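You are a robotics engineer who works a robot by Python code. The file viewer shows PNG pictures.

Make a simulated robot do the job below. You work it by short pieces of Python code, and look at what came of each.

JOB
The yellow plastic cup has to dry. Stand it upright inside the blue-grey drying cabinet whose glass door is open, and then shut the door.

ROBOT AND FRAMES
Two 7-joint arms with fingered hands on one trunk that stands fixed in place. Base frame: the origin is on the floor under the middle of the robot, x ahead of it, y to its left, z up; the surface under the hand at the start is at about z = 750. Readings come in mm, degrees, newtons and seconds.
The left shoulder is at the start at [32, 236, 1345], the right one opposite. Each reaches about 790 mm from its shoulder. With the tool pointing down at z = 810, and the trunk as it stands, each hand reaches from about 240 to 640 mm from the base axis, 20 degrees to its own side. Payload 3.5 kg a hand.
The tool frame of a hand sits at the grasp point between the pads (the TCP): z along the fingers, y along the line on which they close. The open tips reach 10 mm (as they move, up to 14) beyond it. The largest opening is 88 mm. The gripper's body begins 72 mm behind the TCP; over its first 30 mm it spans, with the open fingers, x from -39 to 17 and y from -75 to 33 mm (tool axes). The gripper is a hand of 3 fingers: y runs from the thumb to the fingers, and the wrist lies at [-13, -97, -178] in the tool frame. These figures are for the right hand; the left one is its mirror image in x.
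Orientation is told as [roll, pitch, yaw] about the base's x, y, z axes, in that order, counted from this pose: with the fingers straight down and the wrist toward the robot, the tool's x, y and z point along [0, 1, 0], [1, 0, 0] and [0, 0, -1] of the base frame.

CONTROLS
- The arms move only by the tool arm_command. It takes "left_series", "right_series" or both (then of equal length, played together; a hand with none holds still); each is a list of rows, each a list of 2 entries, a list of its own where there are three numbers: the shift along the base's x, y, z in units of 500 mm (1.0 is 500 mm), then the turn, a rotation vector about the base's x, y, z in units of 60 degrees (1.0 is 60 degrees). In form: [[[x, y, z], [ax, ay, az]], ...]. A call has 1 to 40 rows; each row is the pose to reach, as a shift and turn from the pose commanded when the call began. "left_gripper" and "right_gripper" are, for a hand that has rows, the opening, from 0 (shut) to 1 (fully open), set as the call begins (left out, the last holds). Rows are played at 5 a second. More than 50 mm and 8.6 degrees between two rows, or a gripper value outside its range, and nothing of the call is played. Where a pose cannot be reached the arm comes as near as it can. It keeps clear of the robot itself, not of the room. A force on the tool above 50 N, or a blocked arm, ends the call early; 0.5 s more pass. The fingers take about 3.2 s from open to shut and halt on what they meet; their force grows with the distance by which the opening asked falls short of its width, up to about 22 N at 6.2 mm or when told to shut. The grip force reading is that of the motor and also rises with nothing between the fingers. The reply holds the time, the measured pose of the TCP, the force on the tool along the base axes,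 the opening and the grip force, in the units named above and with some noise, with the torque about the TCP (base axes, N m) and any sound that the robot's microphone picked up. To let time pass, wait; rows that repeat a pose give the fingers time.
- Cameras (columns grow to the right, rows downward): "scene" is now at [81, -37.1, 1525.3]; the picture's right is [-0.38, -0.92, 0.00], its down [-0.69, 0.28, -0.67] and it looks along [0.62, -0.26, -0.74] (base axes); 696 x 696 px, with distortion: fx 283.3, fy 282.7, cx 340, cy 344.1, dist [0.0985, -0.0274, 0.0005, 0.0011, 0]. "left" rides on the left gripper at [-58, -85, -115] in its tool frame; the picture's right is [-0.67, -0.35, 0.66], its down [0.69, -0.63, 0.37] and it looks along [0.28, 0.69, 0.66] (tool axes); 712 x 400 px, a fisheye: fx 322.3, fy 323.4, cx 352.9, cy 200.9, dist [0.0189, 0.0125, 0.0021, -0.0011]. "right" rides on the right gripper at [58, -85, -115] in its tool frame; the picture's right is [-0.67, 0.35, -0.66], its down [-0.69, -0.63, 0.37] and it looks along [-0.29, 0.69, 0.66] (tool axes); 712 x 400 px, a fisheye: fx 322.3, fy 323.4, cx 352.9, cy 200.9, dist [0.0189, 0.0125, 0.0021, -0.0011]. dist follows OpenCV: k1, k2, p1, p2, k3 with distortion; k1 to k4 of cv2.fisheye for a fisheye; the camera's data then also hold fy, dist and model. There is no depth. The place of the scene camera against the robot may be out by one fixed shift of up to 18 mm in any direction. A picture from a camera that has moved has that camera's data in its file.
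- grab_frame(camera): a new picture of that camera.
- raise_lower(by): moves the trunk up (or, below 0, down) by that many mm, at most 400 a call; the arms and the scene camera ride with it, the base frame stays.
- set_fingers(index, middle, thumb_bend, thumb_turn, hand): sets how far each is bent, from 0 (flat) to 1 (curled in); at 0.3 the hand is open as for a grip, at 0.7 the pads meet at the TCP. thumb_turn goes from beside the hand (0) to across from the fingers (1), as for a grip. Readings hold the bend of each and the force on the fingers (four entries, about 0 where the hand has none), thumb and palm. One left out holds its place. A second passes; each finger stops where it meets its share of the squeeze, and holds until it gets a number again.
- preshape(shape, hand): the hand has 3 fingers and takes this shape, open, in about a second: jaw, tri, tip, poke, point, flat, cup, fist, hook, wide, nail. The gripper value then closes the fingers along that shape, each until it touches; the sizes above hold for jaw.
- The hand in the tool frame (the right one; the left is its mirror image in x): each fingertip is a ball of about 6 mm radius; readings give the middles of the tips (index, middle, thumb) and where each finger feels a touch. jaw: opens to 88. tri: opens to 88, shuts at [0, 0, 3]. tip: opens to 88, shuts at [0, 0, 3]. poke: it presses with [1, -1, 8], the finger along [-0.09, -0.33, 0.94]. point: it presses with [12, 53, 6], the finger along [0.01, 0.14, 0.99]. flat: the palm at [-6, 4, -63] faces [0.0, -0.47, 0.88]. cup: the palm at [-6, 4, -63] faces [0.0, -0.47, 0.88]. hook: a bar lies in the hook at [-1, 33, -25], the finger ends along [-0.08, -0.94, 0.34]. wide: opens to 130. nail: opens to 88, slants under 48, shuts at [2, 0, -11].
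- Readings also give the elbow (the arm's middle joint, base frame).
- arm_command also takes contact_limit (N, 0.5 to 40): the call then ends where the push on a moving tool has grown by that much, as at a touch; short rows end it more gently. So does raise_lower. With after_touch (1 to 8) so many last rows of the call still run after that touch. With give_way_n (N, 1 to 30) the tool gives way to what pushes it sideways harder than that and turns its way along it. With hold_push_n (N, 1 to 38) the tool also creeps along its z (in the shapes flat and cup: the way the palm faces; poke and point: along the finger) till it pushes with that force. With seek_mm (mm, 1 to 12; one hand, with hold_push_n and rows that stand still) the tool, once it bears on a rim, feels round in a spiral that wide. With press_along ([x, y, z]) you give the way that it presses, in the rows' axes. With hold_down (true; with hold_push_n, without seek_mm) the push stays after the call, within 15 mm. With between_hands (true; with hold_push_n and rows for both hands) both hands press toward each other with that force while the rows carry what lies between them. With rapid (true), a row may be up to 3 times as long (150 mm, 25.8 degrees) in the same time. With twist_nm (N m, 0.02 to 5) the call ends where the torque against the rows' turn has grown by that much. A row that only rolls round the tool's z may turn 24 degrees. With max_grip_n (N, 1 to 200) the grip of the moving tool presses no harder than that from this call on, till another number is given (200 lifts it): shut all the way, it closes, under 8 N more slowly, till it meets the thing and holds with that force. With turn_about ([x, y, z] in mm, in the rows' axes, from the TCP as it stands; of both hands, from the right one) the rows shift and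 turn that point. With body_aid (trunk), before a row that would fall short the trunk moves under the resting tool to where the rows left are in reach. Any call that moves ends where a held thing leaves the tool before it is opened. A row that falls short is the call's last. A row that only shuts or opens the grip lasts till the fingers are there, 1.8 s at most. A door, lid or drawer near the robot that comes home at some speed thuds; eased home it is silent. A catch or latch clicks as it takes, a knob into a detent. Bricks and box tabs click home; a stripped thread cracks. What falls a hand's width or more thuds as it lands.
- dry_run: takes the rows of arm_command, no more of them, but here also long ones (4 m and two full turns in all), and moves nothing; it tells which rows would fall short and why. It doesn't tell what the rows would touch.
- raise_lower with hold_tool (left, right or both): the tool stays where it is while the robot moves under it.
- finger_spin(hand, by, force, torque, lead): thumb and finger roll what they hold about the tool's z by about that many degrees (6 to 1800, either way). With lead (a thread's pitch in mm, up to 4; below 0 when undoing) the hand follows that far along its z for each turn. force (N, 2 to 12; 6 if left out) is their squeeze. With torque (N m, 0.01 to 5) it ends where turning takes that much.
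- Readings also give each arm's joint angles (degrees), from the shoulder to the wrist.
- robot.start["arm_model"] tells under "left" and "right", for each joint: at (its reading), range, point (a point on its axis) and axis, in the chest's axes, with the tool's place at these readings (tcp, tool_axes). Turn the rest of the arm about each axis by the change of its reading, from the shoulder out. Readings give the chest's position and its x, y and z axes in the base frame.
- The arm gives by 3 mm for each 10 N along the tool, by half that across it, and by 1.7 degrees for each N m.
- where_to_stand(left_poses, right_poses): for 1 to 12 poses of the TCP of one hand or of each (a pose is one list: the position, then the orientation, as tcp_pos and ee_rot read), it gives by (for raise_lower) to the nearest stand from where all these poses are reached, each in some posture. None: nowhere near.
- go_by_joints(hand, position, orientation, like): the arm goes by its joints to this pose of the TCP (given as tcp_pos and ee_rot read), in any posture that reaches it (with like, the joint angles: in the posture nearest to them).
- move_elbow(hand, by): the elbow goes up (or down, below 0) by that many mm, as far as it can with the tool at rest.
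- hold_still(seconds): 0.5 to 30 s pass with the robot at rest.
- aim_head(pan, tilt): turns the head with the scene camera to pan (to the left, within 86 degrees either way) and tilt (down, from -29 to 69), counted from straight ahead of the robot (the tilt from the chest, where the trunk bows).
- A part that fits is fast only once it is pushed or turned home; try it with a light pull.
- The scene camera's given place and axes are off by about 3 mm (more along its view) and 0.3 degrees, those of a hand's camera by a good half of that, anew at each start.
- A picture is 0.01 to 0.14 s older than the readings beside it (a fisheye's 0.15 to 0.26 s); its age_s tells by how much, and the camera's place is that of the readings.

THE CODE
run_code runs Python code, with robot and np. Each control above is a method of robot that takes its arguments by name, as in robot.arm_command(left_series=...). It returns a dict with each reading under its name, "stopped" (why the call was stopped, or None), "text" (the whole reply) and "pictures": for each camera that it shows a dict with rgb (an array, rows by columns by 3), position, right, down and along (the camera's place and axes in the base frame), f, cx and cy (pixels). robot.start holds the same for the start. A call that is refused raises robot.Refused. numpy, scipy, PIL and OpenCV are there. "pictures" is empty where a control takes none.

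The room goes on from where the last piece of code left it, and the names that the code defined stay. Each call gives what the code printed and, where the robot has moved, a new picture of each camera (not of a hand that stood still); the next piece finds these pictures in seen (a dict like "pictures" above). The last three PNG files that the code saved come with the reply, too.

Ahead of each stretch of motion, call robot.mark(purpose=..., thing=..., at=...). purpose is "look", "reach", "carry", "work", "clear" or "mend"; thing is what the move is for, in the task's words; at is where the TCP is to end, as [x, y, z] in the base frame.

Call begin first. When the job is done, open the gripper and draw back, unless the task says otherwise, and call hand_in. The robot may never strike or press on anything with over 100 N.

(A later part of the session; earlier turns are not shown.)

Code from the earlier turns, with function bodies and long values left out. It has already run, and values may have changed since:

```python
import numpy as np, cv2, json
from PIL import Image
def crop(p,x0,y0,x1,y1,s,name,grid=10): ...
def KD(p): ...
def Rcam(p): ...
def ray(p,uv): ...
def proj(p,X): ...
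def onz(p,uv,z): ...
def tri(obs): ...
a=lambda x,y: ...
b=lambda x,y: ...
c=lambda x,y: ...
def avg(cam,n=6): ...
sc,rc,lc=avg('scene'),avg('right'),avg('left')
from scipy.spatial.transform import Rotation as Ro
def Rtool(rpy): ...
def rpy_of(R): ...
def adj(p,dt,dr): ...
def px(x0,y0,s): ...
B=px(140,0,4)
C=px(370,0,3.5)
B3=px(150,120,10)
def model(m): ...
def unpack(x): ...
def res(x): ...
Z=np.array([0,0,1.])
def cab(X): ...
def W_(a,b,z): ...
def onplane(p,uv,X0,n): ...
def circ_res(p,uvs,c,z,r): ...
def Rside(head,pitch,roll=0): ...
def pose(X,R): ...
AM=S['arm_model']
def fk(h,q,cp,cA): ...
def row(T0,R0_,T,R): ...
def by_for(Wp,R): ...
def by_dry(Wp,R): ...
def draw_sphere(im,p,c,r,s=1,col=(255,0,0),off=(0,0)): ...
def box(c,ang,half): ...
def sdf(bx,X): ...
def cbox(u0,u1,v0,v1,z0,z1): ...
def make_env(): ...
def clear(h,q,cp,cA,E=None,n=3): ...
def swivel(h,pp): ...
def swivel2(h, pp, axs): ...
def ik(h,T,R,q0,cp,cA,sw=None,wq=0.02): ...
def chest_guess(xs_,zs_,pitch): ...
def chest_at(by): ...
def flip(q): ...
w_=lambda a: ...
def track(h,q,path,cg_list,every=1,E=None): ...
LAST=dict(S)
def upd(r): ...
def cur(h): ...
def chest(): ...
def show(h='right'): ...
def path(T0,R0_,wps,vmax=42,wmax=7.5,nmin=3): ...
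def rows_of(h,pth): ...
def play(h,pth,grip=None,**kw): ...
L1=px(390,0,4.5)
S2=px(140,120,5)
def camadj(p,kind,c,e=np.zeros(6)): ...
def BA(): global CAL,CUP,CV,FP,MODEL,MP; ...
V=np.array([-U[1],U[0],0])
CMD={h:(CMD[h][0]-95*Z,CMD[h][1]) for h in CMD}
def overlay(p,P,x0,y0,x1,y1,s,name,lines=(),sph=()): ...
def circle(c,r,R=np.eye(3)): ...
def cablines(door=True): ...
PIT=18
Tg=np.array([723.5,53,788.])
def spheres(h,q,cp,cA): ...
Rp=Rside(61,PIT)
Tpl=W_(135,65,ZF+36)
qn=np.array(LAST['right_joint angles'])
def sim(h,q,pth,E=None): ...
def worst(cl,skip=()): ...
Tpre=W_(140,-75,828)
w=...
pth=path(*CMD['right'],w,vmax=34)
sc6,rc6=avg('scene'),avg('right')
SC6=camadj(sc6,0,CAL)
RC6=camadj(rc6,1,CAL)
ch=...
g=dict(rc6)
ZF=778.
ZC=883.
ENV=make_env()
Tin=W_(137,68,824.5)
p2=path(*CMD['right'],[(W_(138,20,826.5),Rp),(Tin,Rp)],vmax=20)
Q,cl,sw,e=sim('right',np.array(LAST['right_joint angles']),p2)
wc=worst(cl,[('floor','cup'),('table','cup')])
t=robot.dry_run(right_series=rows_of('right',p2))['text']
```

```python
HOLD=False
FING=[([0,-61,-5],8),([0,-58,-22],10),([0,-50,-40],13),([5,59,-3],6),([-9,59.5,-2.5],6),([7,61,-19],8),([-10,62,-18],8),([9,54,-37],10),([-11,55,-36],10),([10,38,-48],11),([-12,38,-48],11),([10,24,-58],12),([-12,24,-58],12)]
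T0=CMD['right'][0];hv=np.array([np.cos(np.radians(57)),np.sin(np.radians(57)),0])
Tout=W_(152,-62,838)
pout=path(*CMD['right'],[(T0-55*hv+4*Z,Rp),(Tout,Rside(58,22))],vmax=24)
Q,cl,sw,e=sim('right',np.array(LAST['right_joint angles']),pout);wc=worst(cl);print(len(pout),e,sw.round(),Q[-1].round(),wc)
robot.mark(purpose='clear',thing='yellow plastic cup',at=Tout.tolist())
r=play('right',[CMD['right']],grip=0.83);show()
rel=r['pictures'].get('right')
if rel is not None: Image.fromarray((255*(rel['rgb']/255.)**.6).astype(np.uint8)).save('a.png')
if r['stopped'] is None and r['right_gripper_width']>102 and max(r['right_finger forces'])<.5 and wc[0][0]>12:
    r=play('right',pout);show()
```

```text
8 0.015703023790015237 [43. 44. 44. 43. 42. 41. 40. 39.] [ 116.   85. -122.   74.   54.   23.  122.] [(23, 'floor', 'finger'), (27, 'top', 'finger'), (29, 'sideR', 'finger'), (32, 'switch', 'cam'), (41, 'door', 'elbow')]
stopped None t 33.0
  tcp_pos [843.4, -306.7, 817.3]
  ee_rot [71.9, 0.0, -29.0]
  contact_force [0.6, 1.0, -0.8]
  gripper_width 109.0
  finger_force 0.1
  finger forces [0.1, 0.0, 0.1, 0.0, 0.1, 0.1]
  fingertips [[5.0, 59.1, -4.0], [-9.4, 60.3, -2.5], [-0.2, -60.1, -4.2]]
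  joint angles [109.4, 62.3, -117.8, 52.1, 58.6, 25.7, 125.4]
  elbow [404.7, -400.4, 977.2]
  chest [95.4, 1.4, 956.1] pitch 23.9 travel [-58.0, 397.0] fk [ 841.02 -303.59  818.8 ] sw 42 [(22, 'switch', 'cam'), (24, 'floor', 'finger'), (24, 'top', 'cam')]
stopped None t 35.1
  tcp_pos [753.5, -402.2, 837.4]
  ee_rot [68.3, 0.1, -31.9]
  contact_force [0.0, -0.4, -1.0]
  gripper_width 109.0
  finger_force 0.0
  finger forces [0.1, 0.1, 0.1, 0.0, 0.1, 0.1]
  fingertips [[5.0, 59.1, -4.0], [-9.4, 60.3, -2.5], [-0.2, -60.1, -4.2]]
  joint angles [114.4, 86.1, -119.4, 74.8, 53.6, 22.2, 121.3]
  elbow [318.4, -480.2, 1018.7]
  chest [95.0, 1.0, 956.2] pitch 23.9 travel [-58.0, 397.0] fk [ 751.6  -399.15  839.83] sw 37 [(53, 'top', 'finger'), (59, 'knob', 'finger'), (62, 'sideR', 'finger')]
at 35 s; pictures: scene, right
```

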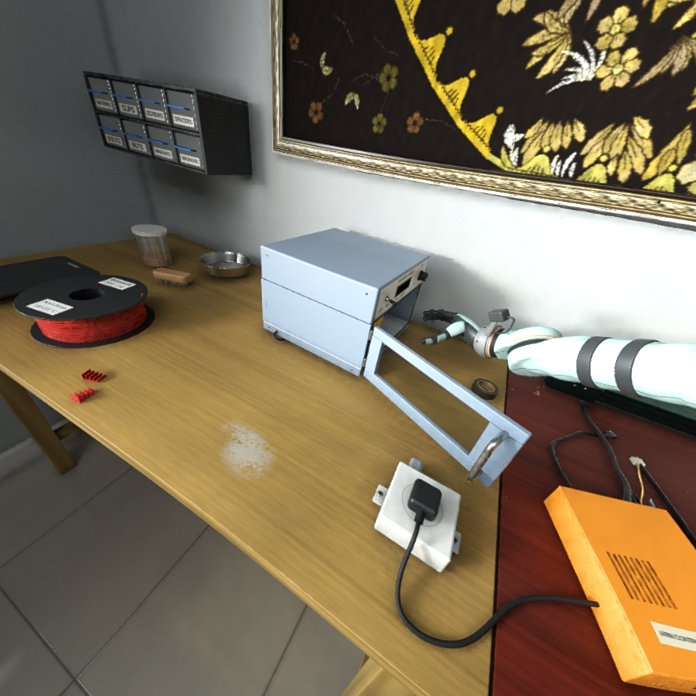

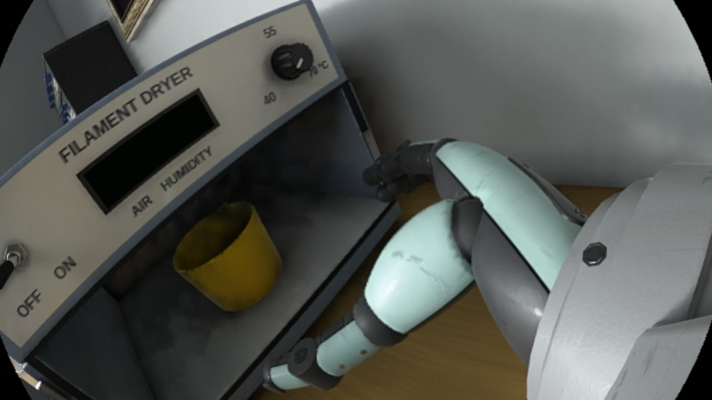

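```python
sc7,rc7=avg('scene'),avg('right');ST7=dict(LAST)
SC7=camadj(sc7,0,CAL);RC7=camadj(rc7,1,CAL)
g=dict(rc7);g['rgb']=(255*(rc7['rgb']/255.)**.6).astype(np.uint8)
overlay(g,RC7,0,0,460,400,3,'a.png',ch+[circle(W_(137,68,ZF),34),circle(W_(137,68,ZF+56),39.5)])
S6=px(330,250,6)
h1=tri([(SC6,S6(245,505)),(CV['lc'],C(612,250)),(CV['sc2'],S2(930,380))]);h2=tri([(SC6,S6(205,675)),(CV['lc'],C(645,340)),(CV['sc2'],S2(925,525)),(CV['lc1'],L1(688,65))]);print(h1,h2,cab(h1[0]),cab(h2[0]))
HG=np.r_[h2[0][:2],0];A0=MP[10]
ev=lambda a:np.array([np.cos(np.radians(a)),np.sin(np.radians(a)),0])
D0=np.array([MP[8],MP[9],0])-HG;d_al,d_n=D0@ev(A0),D0@ev(A0+90);print('outer face from hinge: along',d_al,'normal',d_n,'closed face v',cab(HG+d_n*V))
def door_env(a):
    E=dict(ENV);e,n=ev(a),ev(a+90)
    E['door']=box(HG+e*(d_al+132)+n*(d_n+3.5)+831.6*Z,a,[132,3.5,57]);E['handle']=box(HG+e*(d_al+243)+n*(d_n-17)+831*Z,a,[5,17,45]);return E
PT=np.array([-2,59.7,-3.2])
def sweep_pose(a,Ra,Rb,r0,r1,zp=877,gap=0):
    t=np.clip((a-A0)/(311-A0),0,1)
    R=Ro.from_rotvec(Ro.from_matrix(Rb@Ra.T).as_rotvec()*t).as_matrix()@Ra
    e,n=ev(a),ev(a+90);lead=max((R@(np.array(c_)-PT))@n+r_ for c_,r_ in FING[3:5])
    return HG+e*(r0+(r1-r0)*t)+n*(d_n-lead-gap)+zp*Z-R@PT,R
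qn=np.array(LAST['right_joint angles'])
for ya,Rb,r0,r1 in ((20,Rside(50,40),160,190),(-20,Rside(50,40),150,190),(50,Rside(50,40),180,190),(50,Rtool([0,-50,25]),180,180),(-80,Rside(50,40),180,190)):
    Ra=Ro.from_rotvec(np.radians(18)*np.cross(-Z,ev(A0+90))).as_matrix()@Rtool([0,0,ya])
    sp=[sweep_pose(a,Ra,Rb,r0,r1) for a in np.linspace(A0,311,12)]
    Ts,_=sweep_pose(A0,Ra,Rb,r0,r1,gap=22)
    Rm=Ro.from_rotvec(Ro.from_matrix(Ra@CMD['right'][1].T).as_rotvec()*.4).as_matrix()@CMD['right'][1]
    pa=path(*CMD['right'],[([660,-410,930],Rm),(Ts+75*Z+15*ev(A0+90),Ra),(Ts,Ra)])
    Q,cl,sw,e=sim('right',qn,pa,door_env(A0));print('yaw',ya,len(pa),'e',round(e,1),np.abs(np.diff(Q,axis=0)).max(0).round(),Q[-1].round(),sw[-1].round(),worst(cl))
    q=Q[-1]
    for i,(a,(T,R)) in enumerate(zip(np.linspace(A0,311,12),sp)):
        q,e=ik('right',T,R,q,*chest(),None,.05);pp,axs=fk('right',q,*chest())[2:]
        if i%3==0 or i==11: print('   ',round(a),q.round(),round(e,1),round(swivel2('right',pp,axs)),pp[5].round(),clear('right',q,*chest(),E=door_env(a),n=3))
```

```text
(array([ 695.9, -248.3,  866.9]), [[-0.2, 0.3], [0.1, -0.0], [0.1, -0.4]]) (array([ 694.5, -248.1,  800.4]), [[0.2, 0.4], [0.0, -0.0], [-0.2, -0.4], [-0.0, 0.1]]) [ -2.4   -4.69 866.9 ] [ -3.47  -5.62 800.4 ]
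outer face from hinge: along 5.820932663908002 normal -0.5808158493971244 closed face v [-3.47 -6.2   0.  ]
yaw 20 21 e 41.3 [11.  4. 10.  8. 25.  9. 17.] [ 170.  123. -128.  139. -122.   83.  172.] -5.0 [(12, 'door', 'finger'), (33, 'handle', 'finger'), (47, 'knob', 'finger'), (51, 'top', 'finger'), (63, 'sideR', 'finger')]
    201 [ 170.  123. -129.  137. -124.   83.  172.] 31.2 -5 [ 377. -341. 1054.] [(-6, 'door', 'finger'), (30, 'handle', 'finger'), (83, 'socket', 'finger')]
    231 [ 170.  132. -132.  121. -113.   72.  172.] 36.2 -12 [ 405. -438. 1033.] [(-2, 'door', 'finger'), (40, 'handle', 'finger'), (75, 'orange', 'finger')]
    261 [ 13. 139. -16. 106. -17.   9. 172.] 0.0 54 [ 469. -447. 1010.] [(-2, 'door', 'finger'), (45, 'handle', 'finger'), (98, 'table', 'finger')]
    291 [-18. 141.  11.  85.   9.   8. 172.] 0.0 56 [ 547. -441.  992.] [(0, 'door', 'finger'), (40, 'handle', 'finger'), (66, 'top', 'finger')]
    311 [-35. 147.  27.  74.  29.   3. 172.] 6.6 56 [ 595. -409.  974.] [(1, 'door', 'finger'), (7, 'top', 'finger'), (21, 'knob', 'finger')]
yaw -20 18 e 107.7 [109.  28. 146.  24.  81.  68.  34.] [  63.   77.   -3.  134. -164.  144.  172.] -25.0 [(7, 'door', 'finger'), (23, 'handle', 'finger'), (52, 'knob', 'finger'), (53, 'top', 'finger'), (64, 'sideR', 'finger')]
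    201 [  58.   77.    1.  133. -164.  141.  172.] 86.0 -26 [ 405. -288. 1065.] [(-6, 'door', 'finger'), (9, 'handle', 'finger'), (62, 'orange', 'upper')]
    231 [  40.   63.   26.  125. -164.  127.  172.] 65.8 -46 [ 415. -387. 1035.] [(-26, 'orange', 'upper'), (-8, 'door', 'finger'), (13, 'table', 'upper')]
    261 [  48.   52.   28.  106. -164.  115.  172.] 56.0 -62 [ 476. -453. 1009.] [(-59, 'orange', 'upper'), (-19, 'table', 'upper'), (-8, 'door', 'finger')]
    291 [  63.   41.   31.   83. -164.  102.  172.] 57.0 -80 [ 559. -483.  978.] [(-50, 'orange', 'upper'), (-15, 'table', 'upper'), (-9, 'door', 'finger')]
    311 [  74.   33.   37.   67. -164.   91.  172.] 60.8 -95 [ 617. -472.  950.] [(-7, 'door', 'finger'), (-2, 'top', 'finger'), (2, 'socket', 'upper')]
yaw 50 24 e 0.0 [ 7.  3.  6.  5. 13.  7.  4.] [ 165.  119. -124.  131. -107.   81.  146.] -2.0 [(12, 'door', 'finger'), (33, 'handle', 'finger'), (46, 'knob', 'finger'), (50, 'top', 'finger'), (62, 'sideR', 'finger')]
    201 [ 164.  120. -124.  127. -106.   82.  141.] 0.0 -3 [ 409. -373. 1069.] [(0, 'door', 'finger'), (46, 'handle', 'finger'), (75, 'socket', 'finger')]
    231 [ 166.  128. -130.  114. -100.   72.  151.] 0.0 -8 [ 422. -465. 1040.] [(-3, 'door', 'finger'), (34, 'handle', 'finger'), (73, 'orange', 'finger')]
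    261 [ 153.  114. -134.   98.  -73.   42.  172.] 2.5 11 [ 478. -503. 1010.] [(-4, 'door', 'finger'), (33, 'handle', 'finger'), (97, 'table', 'finger')]
    291 [ 148.   91. -147.   86.  -15.   14.  172.] 11.9 37 [ 552. -477.  979.] [(-4, 'door', 'finger'), (30, 'handle', 'finger'), (65, 'top', 'finger')]
    311 [ 145.   76. -147.   83.   65.   -5.  132.] 1.8 47 [ 599. -405.  979.] [(0, 'door', 'finger'), (5, 'top', 'finger'), (19, 'knob', 'finger')]
yaw 50 24 e 0.0 [ 7.  3.  6.  5. 13.  7.  4.] [ 165.  119. -124.  131. -107.   81.  146.] -2.0 [(12, 'door', 'finger'), (33, 'handle', 'finger'), (46, 'knob', 'finger'), (50, 'top', 'finger'), (62, 'sideR', 'finger')]
    201 [ 164.  120. -124.  127. -106.   82.  141.] 0.0 -3 [ 409. -373. 1069.] [(0, 'door', 'finger'), (46, 'handle', 'finger'), (75, 'socket', 'finger')]
    231 [ 168.  130. -133.  112.  -95.   66.  127.] 0.0 -9 [ 420. -481. 1026.] [(0, 'door', 'finger'), (28, 'handle', 'finger'), (79, 'orange', 'finger')]
    261 [ 159.  114. -147.   92.  -34.   35.   96.] 0.2 16 [ 474. -541.  972.] [(0, 'door', 'finger'), (32, 'handle', 'finger'), (59, 'tape', 'finger')]
    291 [ 118.   92. -124.   75.   37.   38.   45.] 0.1 37 [ 551. -536.  911.] [(0, 'door', 'finger'), (31, 'tape', 'finger'), (39, 'table', 'finger')]
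    311 [ 106.   81. -113.   66.   58.   41.   31.] 0.0 38 [ 599. -498.  869.] [(0, 'door', 'finger'), (8, 'top', 'finger'), (24, 'table', 'finger')]
yaw -80 19 e 35.9 [19.  9. 18.  6. 30. 16. 25.] [ 170.   40. -147.  116.  139.  -95.  172.] 70.0 [(13, 'door', 'finger'), (52, 'socket', 'finger'), (55, 'top', 'finger'), (56, 'knob', 'finger'), (64, 'sideR', 'finger')]
    201 [ 168.   45. -147.  116.  136.  -98.  172.] 30.0 66 [ 491. -119. 1015.] [(-3, 'door', 'finger'), (46, 'socket', 'finger'), (65, 'handle', 'finger')]
    231 [ 168.   77. -147.  126.  101.  -96.  172.] 7.5 40 [ 464. -236. 1020.] [(-4, 'door', 'finger'), (46, 'handle', 'finger'), (61, 'socket', 'finger')]
    261 [ 162.   93. -144.  116.   78.  -72.  149.] 0.0 27 [ 493. -330. 1016.] [(0, 'door', 'finger'), (41, 'handle', 'finger'), (103, 'tape', 'finger')]
    291 [ 149.   88. -139.   96.   72.  -34.  130.] 0.0 32 [ 555. -392. 1000.] [(0, 'door', 'finger'), (39, 'handle', 'finger'), (61, 'switch', 'finger')]
    311 [ 140.   79. -137.   82.   82.  -11.  113.] 0.2 40 [ 600. -406.  981.] [(0, 'door', 'finger'), (5, 'top', 'finger'), (19, 'knob', 'finger')]
at 35 s; pictures: a.png
```

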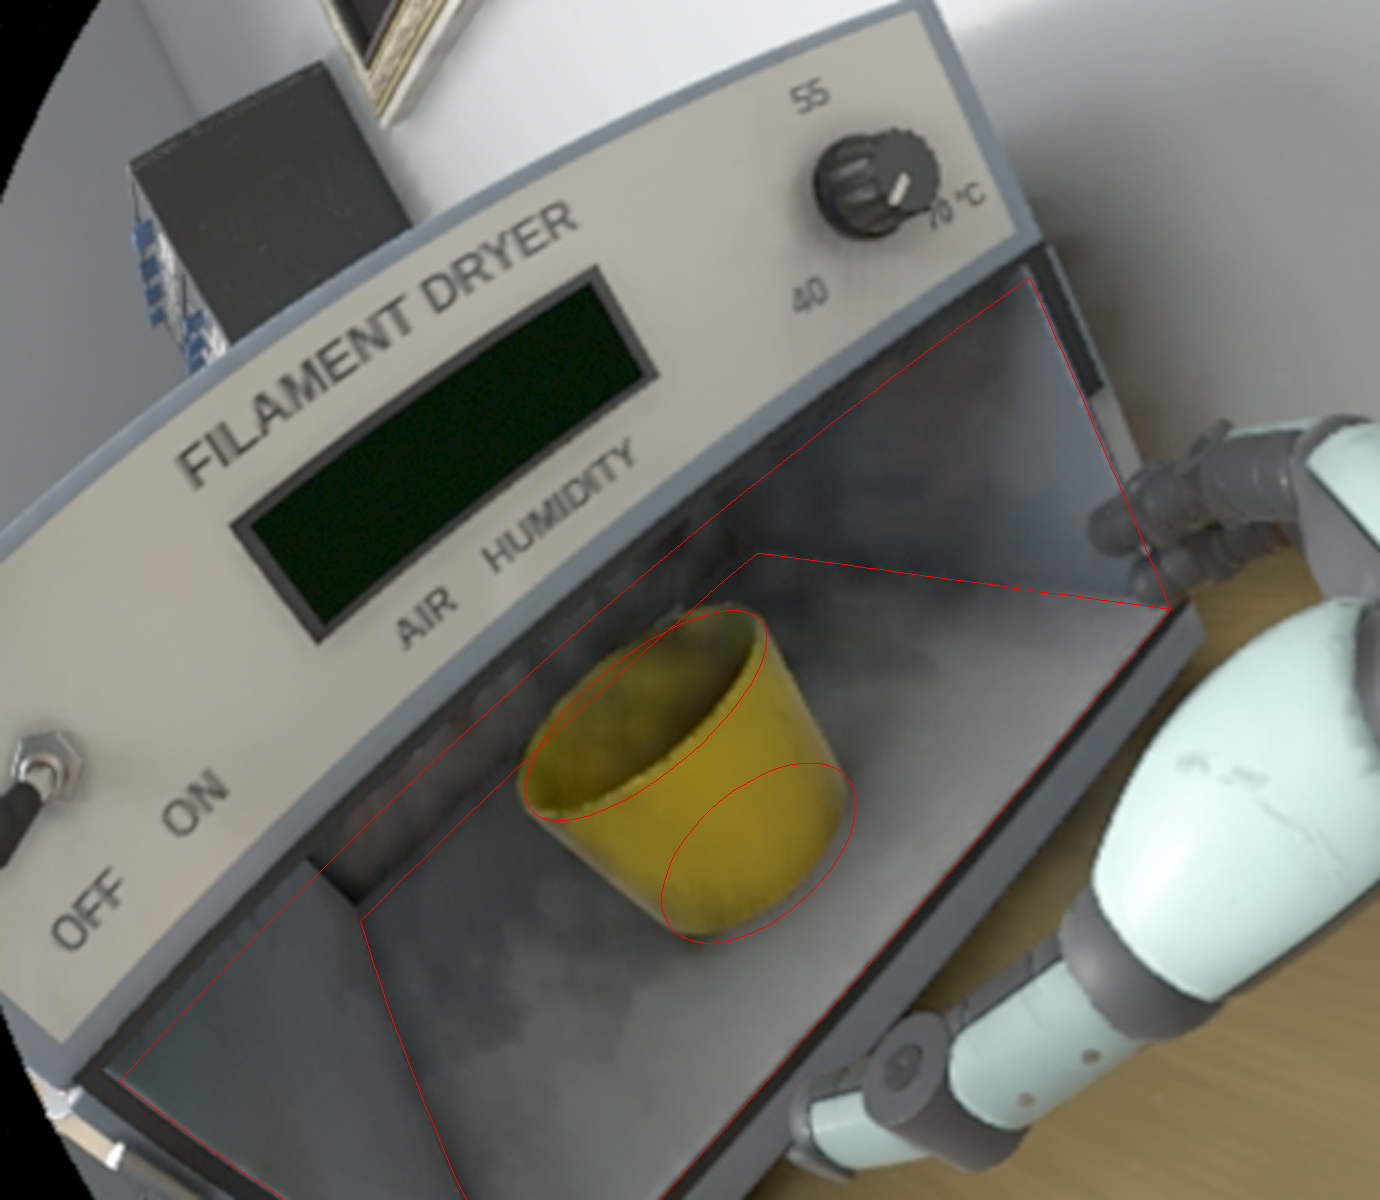

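```python
rg=np.array(AM['right']['range'])
def slerp(Ra,Rb,t): return Ro.from_rotvec(Ro.from_matrix(Rb@Ra.T).as_rotvec()*t).as_matrix()@Ra
def plan(ya,lean,Rb,r0,r1):
    Ra=Ro.from_rotvec(np.radians(lean)*np.cross(-Z,ev(A0+90))).as_matrix()@Rtool([0,0,ya])
    Ts,_=sweep_pose(A0,Ra,Rb,r0,r1,gap=22)
    pa=path(*CMD['right'],[([685,-425,915],slerp(CMD['right'][1],Ra,.3)),(Ts+72*Z+12*ev(A0+90),slerp(CMD['right'][1],Ra,.95)),(Ts,Ra)])
    return Ra,pa
for ya,lean,Rb,r0,r1 in ((65,12,Rtool([0,-35,35]),175,175),(80,8,Rtool([0,-35,41]),175,175),(65,0,Rtool([0,-35,35]),175,175),(80,0,Rtool([0,-38,41]),175,175),(95,0,Rtool([0,-38,45]),175,175)):
    Ra,pa=plan(ya,lean,Rb,r0,r1)
    an=np.linspace(A0,311,23);sp=[sweep_pose(a,Ra,Rb,r0,r1) for a in an]
    Q,cl,sw,e=sim('right',qn,pa,door_env(A0));print('yaw',ya,lean,len(pa),'e',round(e,1),np.abs(np.diff(Q,axis=0)).max(0).round(),'q6min',Q[:,5].min().round(),Q[-1].round(),sw[-1].round(),worst(cl))
    q=Q[-1]
    for i,(a,(T,R)) in enumerate(zip(an,sp)):
        q,e=ik('right',T,R,q,*chest(),None,.05);pp,axs=fk('right',q,*chest())[2:]
        if i%4==0 or i==22: print('   ',round(a),q.round(),round(e,1),round(swivel2('right',pp,axs)),pp[3].round(),clear('right',q,*chest(),E=door_env(a),n=4))
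```

```text
yaw 65 12 21 e 0.0 [ 6.  4.  6.  5. 12.  6.  3.] q6min 24.0 [ 165.  113. -129.  118.  -88.   79.  121.] 3.0 [(20, 'door', 'finger'), (43, 'handle', 'finger'), (46, 'knob', 'finger'), (51, 'top', 'finger'), (62, 'sideR', 'finger')]
    201 [ 165.  114. -129.  114.  -87.   81.  116.] 0.0 2 [ 193. -519. 1036.] [(0, 'door', 'finger'), (52, 'handle', 'finger'), (78, 'socket', 'finger'), (107, 'orange', 'finger')]
    221 [ 164.  118. -132.  104.  -81.   76.  107.] 0.0 1 [ 179. -524. 1017.] [(0, 'door', 'finger'), (33, 'handle', 'finger'), (96, 'orange', 'finger'), (116, 'table', 'finger')]
    241 [ 162.  113. -140.   90.  -61.   66.   96.] 0.0 9 [ 196. -519. 1032.] [(-1, 'door', 'finger'), (25, 'handle', 'finger'), (100, 'table', 'finger'), (110, 'tape', 'finger')]
    261 [ 147.  101. -141.   76.  -29.   59.   80.] 0.0 27 [ 244. -502. 1059.] [(-1, 'door', 'finger'), (32, 'handle', 'finger'), (68, 'tape', 'finger'), (84, 'table', 'finger')]
    281 [ 129.   90. -133.   64.   -5.   58.   69.] 0.0 38 [ 299. -481. 1049.] [(0, 'door', 'finger'), (39, 'handle', 'finger'), (46, 'tape', 'finger'), (68, 'table', 'finger')]
    301 [ 118.   81. -125.   55.   11.   54.   67.] 0.0 41 [ 342. -460. 1024.] [(0, 'door', 'finger'), (37, 'top', 'finger'), (43, 'knob', 'finger'), (50, 'handle', 'finger')]
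    311 [ 114.   77. -121.   53.   18.   50.   66.] 0.0 41 [ 358. -450. 1012.] [(0, 'door', 'finger'), (8, 'top', 'finger'), (29, 'knob', 'finger'), (47, 'table', 'finger')]
yaw 80 8 22 e 0.0 [ 5.  2.  4.  5. 10.  7.  4.] q6min 25.0 [ 165.  105. -136.  105.  -72.   82.   95.] 11.0 [(20, 'door', 'finger'), (45, 'knob', 'finger'), (50, 'top', 'finger'), (54, 'handle', 'finger'), (62, 'sideR', 'finger')]
    201 [ 164.  105. -136.  101.  -71.   85.   90.] 0.0 12 [ 223. -505. 1066.] [(0, 'door', 'finger'), (54, 'handle', 'finger'), (80, 'socket', 'finger'), (116, 'orange', 'finger')]
    221 [ 160.  108. -138.   91.  -64.   82.   81.] 0.0 12 [ 215. -511. 1053.] [(0, 'door', 'finger'), (43, 'handle', 'finger'), (113, 'orange', 'finger'), (115, 'table', 'finger')]
    241 [ 151.  102. -139.   77.  -45.   78.   70.] 0.0 23 [ 239. -503. 1061.] [(-1, 'door', 'finger'), (26, 'handle', 'finger'), (96, 'tape', 'finger'), (99, 'table', 'finger')]
    261 [ 134.   93. -135.   62.  -23.   78.   61.] 0.0 35 [ 286. -486. 1056.] [(-1, 'door', 'finger'), (23, 'handle', 'finger'), (62, 'tape', 'finger'), (83, 'table', 'finger')]
    281 [ 120.   83. -129.   47.   -7.   79.   58.] 0.0 43 [ 334. -465. 1029.] [(0, 'door', 'finger'), (34, 'handle', 'finger'), (46, 'tape', 'finger'), (68, 'table', 'finger')]
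    301 [ 112.   74. -123.   38.    6.   73.   62.] 0.0 45 [ 370. -442.  999.] [(0, 'door', 'finger'), (37, 'top', 'finger'), (43, 'knob', 'finger'), (46, 'handle', 'finger')]
    311 [ 110.   71. -120.   37.   12.   67.   64.] 0.0 44 [ 380. -432.  990.] [(0, 'door', 'finger'), (8, 'top', 'finger'), (26, 'knob', 'finger'), (47, 'table', 'finger')]
yaw 65 0 20 e 0.0 [ 6.  4.  5.  5. 11.  6.  3.] q6min 25.0 [ 165.  114. -134.  111.  -74.   77.  113.] 4.0 [(19, 'door', 'finger'), (41, 'handle', 'finger'), (46, 'knob', 'finger'), (51, 'top', 'finger'), (62, 'sideR', 'finger')]
    201 [ 165.  114. -135.  107.  -73.   79.  108.] 0.0 5 [ 193. -520. 1033.] [(-1, 'door', 'finger'), (52, 'handle', 'finger'), (79, 'socket', 'finger'), (91, 'orange', 'finger')]
    221 [ 164.  116. -138.   98.  -67.   76.  100.] 0.0 4 [ 185. -523. 1021.] [(-2, 'door', 'finger'), (29, 'handle', 'finger'), (85, 'orange', 'finger'), (104, 'table', 'finger')]
    241 [ 160.  110. -144.   85.  -48.   69.   88.] 0.0 16 [ 207. -516. 1041.] [(-2, 'door', 'finger'), (23, 'handle', 'finger'), (90, 'table', 'finger'), (103, 'tape', 'finger')]
    261 [ 144.   98. -142.   72.  -20.   64.   73.] 0.0 32 [ 256. -497. 1059.] [(-1, 'door', 'finger'), (31, 'handle', 'finger'), (62, 'tape', 'finger'), (77, 'table', 'finger')]
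    281 [ 128.   89. -135.   61.   -0.   62.   66.] 0.0 41 [ 306. -478. 1047.] [(0, 'door', 'finger'), (36, 'handle', 'finger'), (43, 'tape', 'finger'), (65, 'table', 'finger')]
    301 [ 119.   80. -128.   54.   14.   56.   65.] 0.0 44 [ 346. -457. 1025.] [(0, 'door', 'finger'), (37, 'top', 'finger'), (43, 'knob', 'finger'), (49, 'handle', 'finger')]
    311 [ 116.   77. -124.   53.   20.   51.   65.] 0.0 43 [ 360. -447. 1015.] [(0, 'door', 'finger'), (8, 'top', 'finger'), (29, 'knob', 'finger'), (47, 'table', 'finger')]
yaw 80 0 21 e 0.0 [ 4.  2.  4.  4. 10.  7.  5.] q6min 25.0 [ 162.  105. -137.  101.  -62.   82.   88.] 14.0 [(19, 'door', 'finger'), (45, 'knob', 'finger'), (50, 'top', 'finger'), (54, 'handle', 'finger'), (62, 'sideR', 'finger')]
    201 [ 160.  104. -138.   97.  -62.   85.   83.] 0.0 15 [ 227. -504. 1065.] [(0, 'door', 'finger'), (54, 'handle', 'finger'), (80, 'socket', 'finger'), (105, 'orange', 'finger')]
    221 [ 156.  106. -139.   87.  -54.   84.   75.] 0.0 17 [ 222. -509. 1055.] [(-2, 'door', 'finger'), (41, 'handle', 'finger'), (103, 'table', 'finger'), (105, 'orange', 'finger')]
    241 [ 146.  100. -139.   73.  -36.   82.   64.] 0.0 27 [ 248. -500. 1059.] [(-2, 'door', 'finger'), (23, 'handle', 'finger'), (87, 'tape', 'finger'), (88, 'table', 'finger')]
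    261 [ 130.   91. -135.   58.  -17.   83.   55.] 0.0 39 [ 294. -484. 1049.] [(-1, 'door', 'finger'), (22, 'handle', 'finger'), (53, 'tape', 'finger'), (74, 'table', 'finger')]
    281 [ 117.   82. -129.   45.   -2.   82.   54.] 0.0 46 [ 339. -463. 1020.] [(0, 'door', 'finger'), (30, 'handle', 'finger'), (39, 'tape', 'finger'), (61, 'table', 'finger')]
    301 [ 110.   73. -123.   37.   11.   75.   58.] 0.0 47 [ 371. -441.  992.] [(0, 'door', 'finger'), (37, 'top', 'finger'), (43, 'knob', 'finger'), (44, 'handle', 'finger')]
    311 [ 109.   71. -121.   37.   17.   68.   60.] 0.0 45 [ 381. -432.  985.] [(0, 'door', 'finger'), (8, 'top', 'finger'), (27, 'knob', 'finger'), (42, 'table', 'finger')]
yaw 95 0 22 e 0.0 [4. 1. 3. 5. 9. 8. 6.] q6min 25.0 [ 152.   96. -132.   91.  -58.   92.   66.] 22.0 [(19, 'door', 'finger'), (44, 'knob', 'finger'), (50, 'top', 'finger'), (55, 'handle', 'finger'), (62, 'sideR', 'finger')]
    201 [ 151.   95. -133.   86.  -58.   96.   60.] 0.0 23 [ 268. -484. 1082.] [(0, 'door', 'finger'), (55, 'handle', 'finger'), (82, 'socket', 'finger'), (116, 'table', 'finger')]
    221 [ 145.   97. -133.   76.  -50.   96.   53.] 0.0 25 [ 264. -491. 1068.] [(-2, 'door', 'finger'), (45, 'handle', 'finger'), (101, 'tape', 'finger'), (103, 'table', 'finger')]
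    241 [ 133.   92. -132.   60.  -37.   98.   46.] 0.0 34 [ 290. -484. 1056.] [(-2, 'door', 'finger'), (24, 'handle', 'finger'), (75, 'tape', 'finger'), (88, 'table', 'finger')]
    261 [ 119.   83. -127.   42.  -22.  102.   42.] 0.0 43 [ 333. -467. 1026.] [(-1, 'door', 'finger'), (20, 'handle', 'finger'), (52, 'tape', 'finger'), (74, 'table', 'finger')]
    281 [ 104.   70. -121.   17.  -11.  108.   45.] 0.2 49 [ 382. -433.  968.] [(0, 'door', 'finger'), (26, 'handle', 'finger'), (41, 'tape', 'finger'), (60, 'table', 'finger')]
    301 [ 100.   63. -112.   11.   -3.   94.   57.] 2.7 43 [ 401. -409.  943.] [(0, 'door', 'finger'), (38, 'top', 'finger'), (43, 'handle', 'finger'), (44, 'knob', 'finger')]
    311 [  99.   59. -109.   10.    1.   87.   62.] 0.0 41 [ 410. -395.  934.] [(0, 'door', 'finger'), (8, 'top', 'finger'), (26, 'knob', 'finger'), (42, 'table', 'finger')]
at 35 s; pictures: none, as the robot has not moved
```

```python
def thumb_clear(T,R,a):
    E=door_env(a);X=np.array([T+R@np.array(c_) for c_,_ in FING[:3]]);rr=np.array([r_ for _,r_ in FING[:3]])
    return min((int((sdf(E[k],X)-rr).min()),k) for k in E)
ya,lean,Rb,r0,r1=80,10,Rtool([0,-35,35]),205,180
Ra,pa=plan(ya,lean,Rb,r0,r1)
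an=np.linspace(A0,311,23);sp=[sweep_pose(a,Ra,Rb,r0,r1) for a in an]
Q,cl,sw,e=sim('right',qn,pa,door_env(A0));print(len(pa),'e',round(e,1),Q[-1].round(),sw[-1].round(),worst(cl))
for (T,R),q_,c_ in zip(pa,Q,cl): print(T.round(),q_.round(),c_[0],thumb_clear(T,R,A0))
q=Q[-1]
for i,(a,(T,R)) in enumerate(zip(an,sp)):
    q,e=ik('right',T,R,q,*chest(),None,.05);pp,axs=fk('right',q,*chest())[2:]
    if i%2==0: print('   ',round(a),T.round(),q.round(),round(e,1),round(swivel2('right',pp,axs)),clear('right',q,*chest(),E=door_env(a),n=3),thumb_clear(T,R,a))
print(robot.dry_run(right_series=rows_of('right',pa+sp[::2]))['text'])
```

```text
22 e 0.0 [ 165.  113. -131.  111.  -81.   89.   97.] 3.0 [(20, 'door', 'finger'), (27, 'handle', 'finger'), (44, 'knob', 'finger'), (50, 'top', 'finger'), (62, 'sideR', 'finger')]
[ 751. -404.  843.] [ 116.   86. -122.   73.   49.   25.  124.] (53, 'top', 'finger') (84, 'table')
[ 744. -408.  853.] [ 120.   86. -126.   72.   42.   29.  127.] (50, 'top', 'finger') (92, 'table')
[ 733. -414.  869.] [ 125.   87. -131.   70.   32.   35.  128.] (44, 'knob', 'finger') (105, 'table')
[ 721. -419.  885.] [ 129.   88. -134.   67.   23.   42.  128.] (47, 'knob', 'finger') (115, 'switch')
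[ 709. -422.  899.] [ 132.   88. -136.   65.   15.   49.  127.] (57, 'knob', 'finger') (125, 'door')
[ 695. -424.  909.] [ 135.   89. -138.   63.    8.   55.  124.] (69, 'knob', 'finger') (129, 'door')
[ 681. -425.  916.] [ 137.   89. -138.   62.    2.   61.  120.] (80, 'top', 'finger') (131, 'door')
[ 665. -424.  922.] [ 140.   90. -139.   63.   -5.   65.  116.] (87, 'top', 'finger') (131, 'door')
[ 647. -421.  927.] [ 144.   92. -140.   64.  -12.   69.  113.] (97, 'top', 'finger') (130, 'door')
[ 627. -417.  932.] [ 149.   94. -141.   67.  -20.   73.  110.] (93, 'switch', 'finger') (128, 'door')
[ 606. -412.  937.] [ 155.   97. -142.   70.  -29.   76.  108.] (95, 'switch', 'finger') (125, 'door')
[ 584. -406.  941.] [ 160.   99. -143.   74.  -38.   79.  106.] (99, 'door', 'finger') (121, 'door')
[ 563. -400.  944.] [ 166.  102. -142.   79.  -48.   83.  105.] (86, 'door', 'finger') (116, 'door')
[ 543. -393.  947.] [ 170.  105. -141.   84.  -57.   87.  104.] (74, 'door', 'finger') (112, 'door')
[ 525. -386.  950.] [ 170.  108. -136.   88.  -65.   91.  103.] (66, 'door', 'finger') (108, 'door')
[ 509. -379.  952.] [ 170.  110. -132.   93.  -71.   95.  101.] (61, 'door', 'finger') (104, 'door')
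[ 496. -372.  954.] [ 170.  111. -129.   97.  -76.   98.   99.] (58, 'door', 'finger') (100, 'door')
[ 487. -365.  954.] [ 170.  111. -127.  100.  -79.  101.   97.] (57, 'door', 'finger') (98, 'door')
[ 483. -359.  952.] [ 170.  111. -126.  102.  -81.  101.   96.] (54, 'door', 'finger') (94, 'door')
[ 480. -354.  920.] [ 168.  112. -128.  107.  -81.   96.   96.] (26, 'door', 'finger') (70, 'door')
[ 479. -351.  892.] [ 166.  113. -130.  110.  -81.   91.   96.] (20, 'door', 'finger') (56, 'door')
[ 479. -349.  883.] [ 165.  113. -131.  111.  -81.   89.   97.] (21, 'door', 'finger') (48, 'door')
    201 [ 487. -370.  883.] [ 165.  113. -131.  107.  -81.   91.   92.] 0.0 4 [(0, 'door', 'finger'), (27, 'handle', 'finger'), (73, 'socket', 'finger')] (66, 'door')
    211 [ 498. -400.  878.] [ 164.  115. -132.  101.  -79.   90.   88.] 0.0 2 [(0, 'door', 'finger'), (30, 'handle', 'finger'), (94, 'socket', 'finger')] (50, 'door')
    221 [ 515. -426.  874.] [ 163.  114. -135.   94.  -74.   87.   84.] 0.0 4 [(0, 'door', 'finger'), (33, 'handle', 'finger'), (106, 'orange', 'finger')] (36, 'door')
    231 [ 536. -448.  870.] [ 161.  112. -138.   86.  -64.   83.   79.] 0.0 9 [(-1, 'door', 'finger'), (33, 'handle', 'finger'), (109, 'table', 'finger')] (28, 'door')
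    241 [ 561. -465.  866.] [ 155.  107. -140.   79.  -51.   78.   73.] 0.0 18 [(-1, 'door', 'finger'), (32, 'handle', 'finger'), (101, 'table', 'finger')] (29, 'door')
    251 [ 589. -476.  862.] [ 147.  101. -140.   71.  -37.   75.   68.] 0.0 26 [(-1, 'door', 'finger'), (32, 'handle', 'finger'), (85, 'tape', 'finger')] (40, 'door')
    261 [ 619. -482.  858.] [ 138.   95. -137.   64.  -24.   74.   63.] 0.0 34 [(-1, 'door', 'finger'), (31, 'handle', 'finger'), (67, 'tape', 'finger')] (38, 'handle')
    271 [ 651. -480.  854.] [ 130.   90. -134.   57.  -14.   73.   62.] 0.0 39 [(0, 'door', 'finger'), (28, 'handle', 'finger'), (55, 'tape', 'finger')] (44, 'handle')
    281 [ 683. -473.  850.] [ 123.   86. -131.   52.   -5.   71.   62.] 0.0 42 [(0, 'door', 'finger'), (30, 'handle', 'finger'), (46, 'tape', 'finger')] (49, 'tape')
    291 [ 714. -459.  846.] [ 119.   82. -128.   49.    3.   67.   63.] 0.0 43 [(0, 'door', 'finger'), (36, 'handle', 'finger'), (47, 'tape', 'finger')] (49, 'tape')
    301 [ 743. -439.  843.] [ 116.   78. -124.   48.   10.   60.   65.] 0.0 43 [(0, 'door', 'finger'), (38, 'top', 'finger'), (39, 'knob', 'finger')] (56, 'table')
    311 [ 768. -414.  840.] [ 114.   76. -121.   50.   18.   52.   66.] 0.0 42 [(0, 'door', 'finger'), (8, 'top', 'finger'), (24, 'knob', 'finger')] (50, 'table')
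every row is in reach
right fingertips at the last pose, as now bent (base frame): [[803.0, -382.0, 876.0], [812.0, -392.0, 875.0], [726.0, -442.0, 808.0]]
at 35 s; pictures: scene
```

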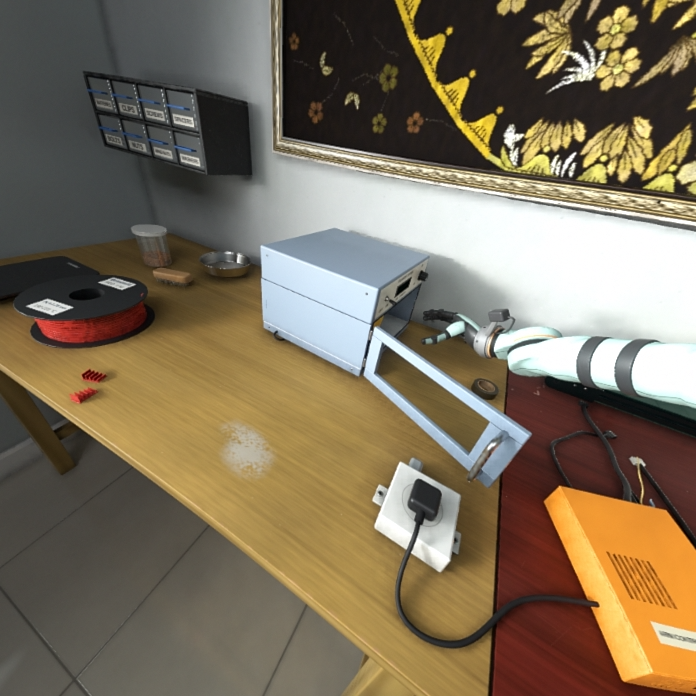

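```python
ya,lean,r0,r1=85,8,205,182
Ra=Ro.from_rotvec(np.radians(lean)*np.cross(-Z,ev(A0+90))).as_matrix()@Rtool([0,0,ya])
ZP=876
Ts,_=sweep_pose(A0,Ra,Rb,r0,r1,ZP,gap=16)
pa=path(*CMD['right'],[([685,-420,905],slerp(CMD['right'][1],Ra,.3)),(Ts+60*Z,slerp(CMD['right'][1],Ra,.97)),(Ts,Ra)],vmax=36)
Q,cl,sw,e=sim('right',qn,pa,door_env(A0));wc=worst(cl);print(len(pa),'e',round(e,1),Q[:,0].max(),Q[-1].round(),sw[-1].round(),wc)
t=robot.dry_run(right_series=rows_of('right',pa))['text'];print(t)
if 'every row is in reach' in t and wc[0][0]>=12 and e<1:
    robot.mark(purpose='reach',thing='glass door of the drying cabinet',at=Ts.tolist())
    r=play('right',pa);show()
```

```text
24 e 0.0 169.99999999999997 [ 165.  110. -135.  106.  -76.   91.   87.] 7.0 [(15, 'door', 'finger'), (26, 'handle', 'finger'), (46, 'knob', 'finger'), (50, 'top', 'finger'), (62, 'sideR', 'finger')]
every row is in reach
right fingertips at the last pose, as now bent (base frame): [[487.0, -296.0, 875.0], [501.0, -296.0, 874.0], [481.0, -414.0, 890.0]]
stopped None t 41.0
  tcp_pos [487.2, -356.1, 878.9]
  ee_rot [-3.3, 7.0, 84.5]
  contact_force [-0.2, 0.2, 0.2]
  gripper_width 109.0
  finger_force 0.0
  finger forces [0.0, 0.0, 0.0, 0.1, 0.0, 0.0]
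  fingertips [[5.0, 59.1, -4.0], [-9.4, 60.3, -2.5], [-0.2, -60.1, -4.2]]
  joint angles [147.0, 109.6, -115.3, 106.9, -75.7, 90.9, 87.9]
  elbow [203.9, -517.7, 1051.7]
  chest [93.8, -0.1, 957.0] pitch 23.8 travel [-58.0, 397.0] fk [ 485.1  -353.93  882.67] sw 7 [(18, 'door', 'finger'), (25, 'handle', 'finger'), (67, 'socket', 'finger')]
at 41 s; pictures: scene, right
```

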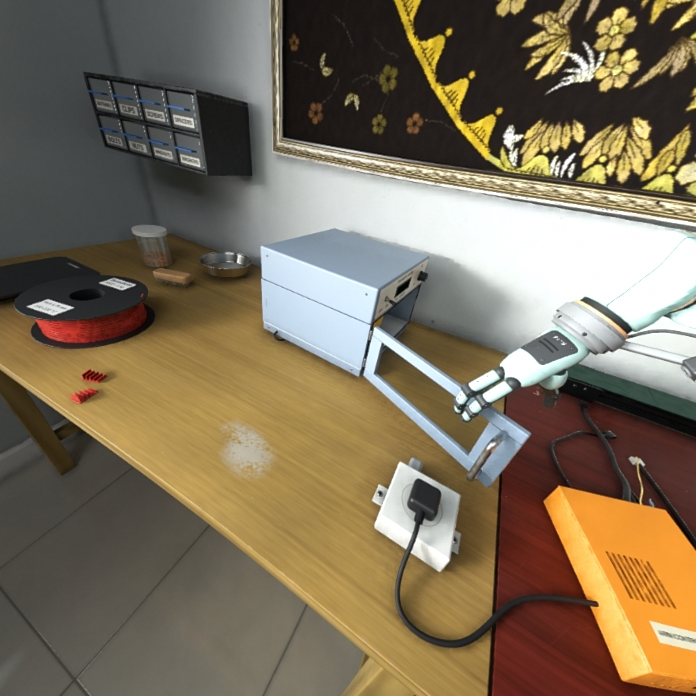

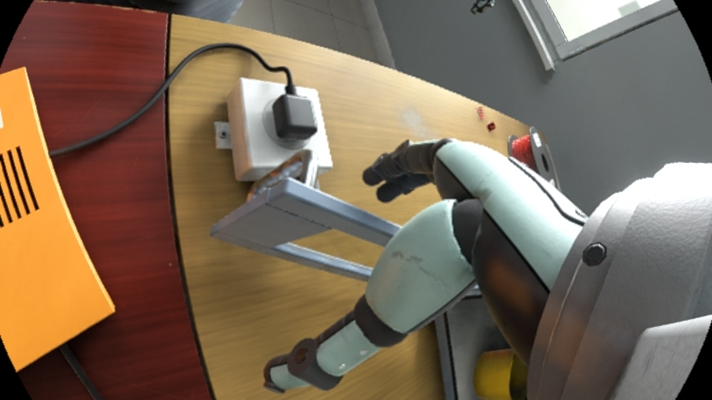

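```python
sc8,rc8=avg('scene'),avg('right');ST8=dict(LAST)
SC8=camadj(sc8,0,CAL);RC8=camadj(rc8,1,CAL)
M=MODEL;dl=[(M['dth'],M['dtt']),(M['dbh'],M['dbt']),(M['dtt'],M['dbt'])];n0=ev(A0+90)
overlay(rc8,RC8,190,120,450,310,5,'a.png',dl+[(p+6*n0,q_+6*n0) for p,q_ in dl])
tp=FP['tape'];overlay(sc6,SC6,460,365,510,410,18,'b.png',[circle(tp,19),circle(np.r_[tp[:2],751],19)])
overlay(rc,CV['rc'],295,182,337,225,18,'c.png',[circle(tp,19),circle(np.r_[tp[:2],751],19)])
print(tri([(CV['rc'],B(712,812)),(CV['lc'],C(1017,128)),(CV['sc2'],S2(1447,571)),(SC6,S6(936,812))]))
print(tri([(CV['rc'],B3(330,917)),(RC8,np.array([210.5,234.]))]))
```

```text
(array([ 628. , -499.3,  769.3]), [[0.4, -0.3], [-0.3, 0.4], [0.0, 0.2], [0.6, 0.1]])
(array([ 446.8, -350.4,  770.2]), [[-0.0, 0.4], [0.5, -0.2]])
at 41 s; pictures: a.png, b.png, c.png
```

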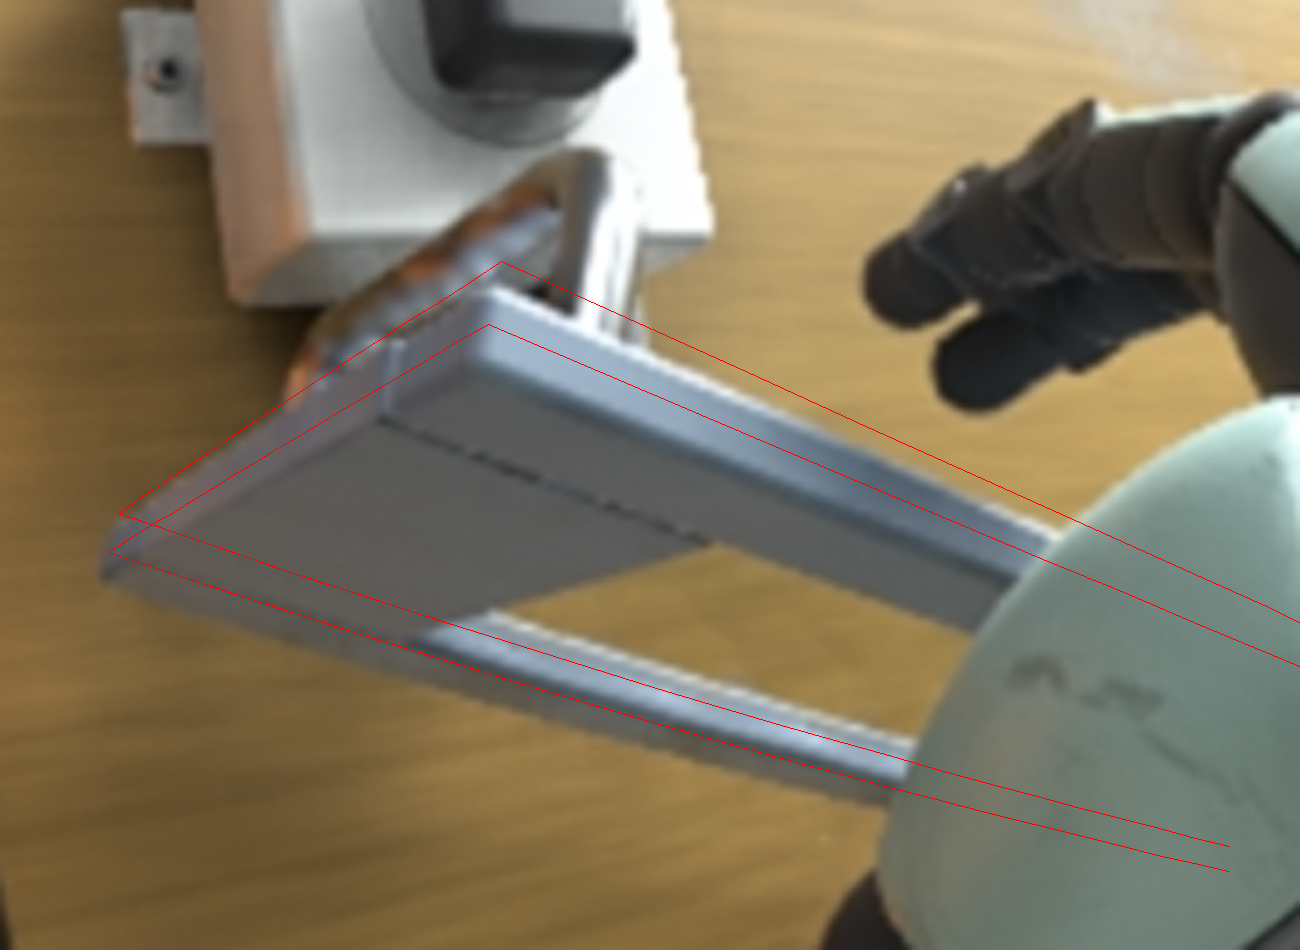

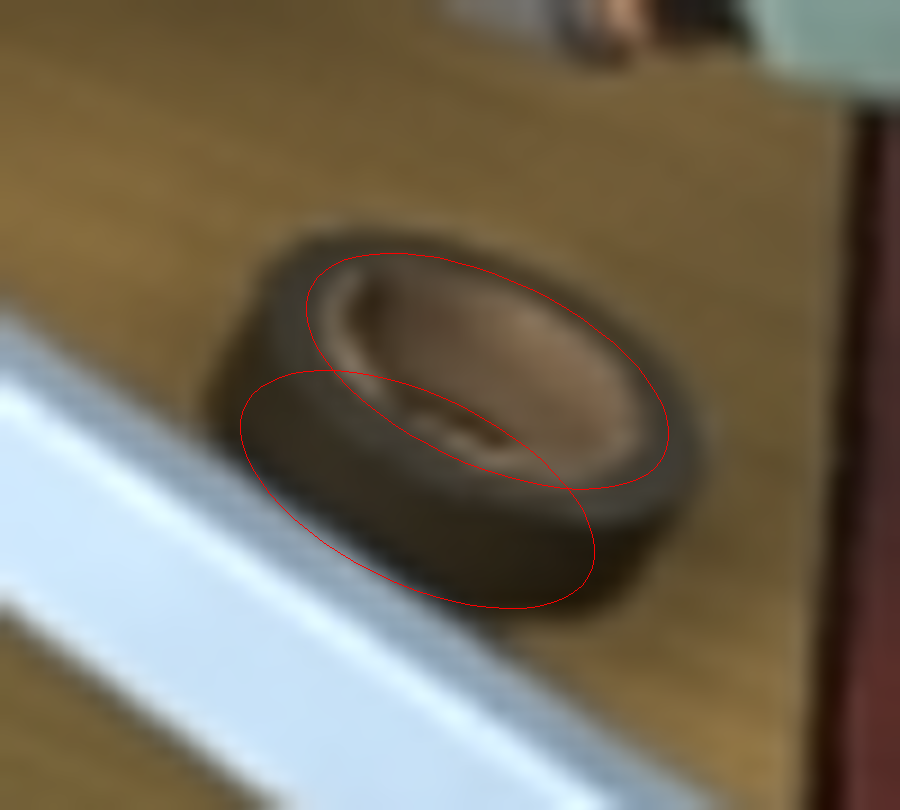

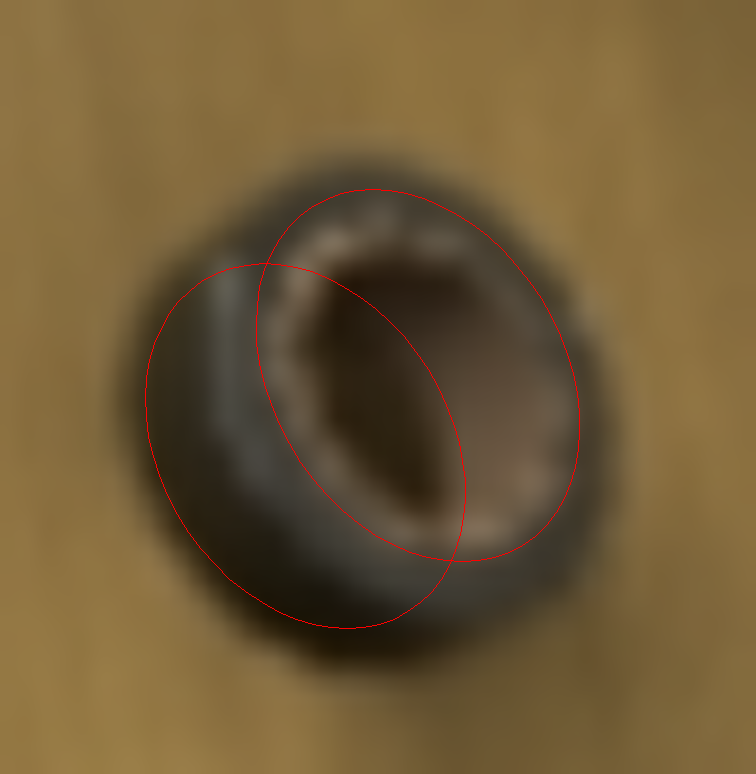

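```python
d_n=0.5
def ease(a0,a1,n,ki=3,ko=3):
    k=np.arange(n);w=np.minimum(1,np.minimum((k+.8)/ki,(n-k-.4)/ko));return a0+(a1-a0)*np.cumsum(w)/w.sum()
an=ease(A0-4.7,251.5,15,4,3.5);sp=[sweep_pose(a,Ra,Rb,r0,r1,ZP) for a in an]
q=np.array(LAST['right_joint angles']);em=0
for a,(T,R) in zip(an,sp):
    q,e=ik('right',T,R,q,*chest(),None,.05);em=max(e,em)
tc=min(thumb_clear(T,R,max(a,A0)) for a,(T,R) in zip(an,sp));print(an.round(),q.round(),em,tc)
t=robot.dry_run(right_series=rows_of('right',sp))['text'];print(t)
if 'every row is in reach' in t and tc[0]>15:
    robot.mark(purpose='work',thing='glass door of the drying cabinet',at=sp[-1][0].tolist())
    r=play('right',sp);show()
    sc9,rc9=avg('scene'),avg('right');SC9=camadj(sc9,0,CAL);RC9=camadj(rc9,1,CAL)
    def doorlines(a):
        P=lambda r_,z:HG+ev(a)*(d_al+r_)+ev(a+90)*d_n+z*Z
        return [(P(0,888.6),P(263.7,888.6)),(P(0,774),P(263.7,774)),(P(263.7,774),P(263.7,888.6))]
    tl=[circle([628,-499.3,769.3],23),circle([628,-499.3,750.5],23)]
    overlay(sc9,SC9,340,280,560,430,6,'a.png',doorlines(251.5)+tl)
    overlay(rc9,RC9,150,60,550,400,3,'b.png',doorlines(251.5)+tl)
```

```text
[197. 199. 203. 207. 212. 217. 221. 226. 231. 236. 240. 245. 249. 251. 252.] [ 130.   99. -123.   66.  -38.   81.   64.] 0.01437556942307072 (27, 'door')
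every row is in reach
right fingertips at the last pose, as now bent (base frame): [[614.0, -425.0, 875.0], [628.0, -430.0, 875.0], [567.0, -531.0, 850.0]]
stopped None t 44.2
  tcp_pos [593.9, -478.1, 858.2]
  ee_rot [-6.3, -12.5, 63.3]
  contact_force [-0.2, -0.3, -0.4]
  gripper_width 108.8
  finger_force 0.1
  finger forces [0.0, 0.3, 0.0, 0.0, 0.0, 0.1]
  fingertips [[5.0, 59.1, -4.0], [-9.4, 60.3, -2.5], [-0.2, -60.1, -4.2]]
  joint angles [128.1, 100.3, -118.6, 67.5, -40.3, 81.3, 65.4]
  elbow [249.7, -505.4, 1045.5]
  chest [94.1, -0.4, 956.9] pitch 23.8 travel [-58.0, 397.0] fk [ 591.97 -476.74  861.85] sw 24 [(82, 'tape', 'finger'), (92, 'table', 'finger'), (117, 'door', 'finger')]
at 44 s; pictures: scene, right, a.png, b.png
```

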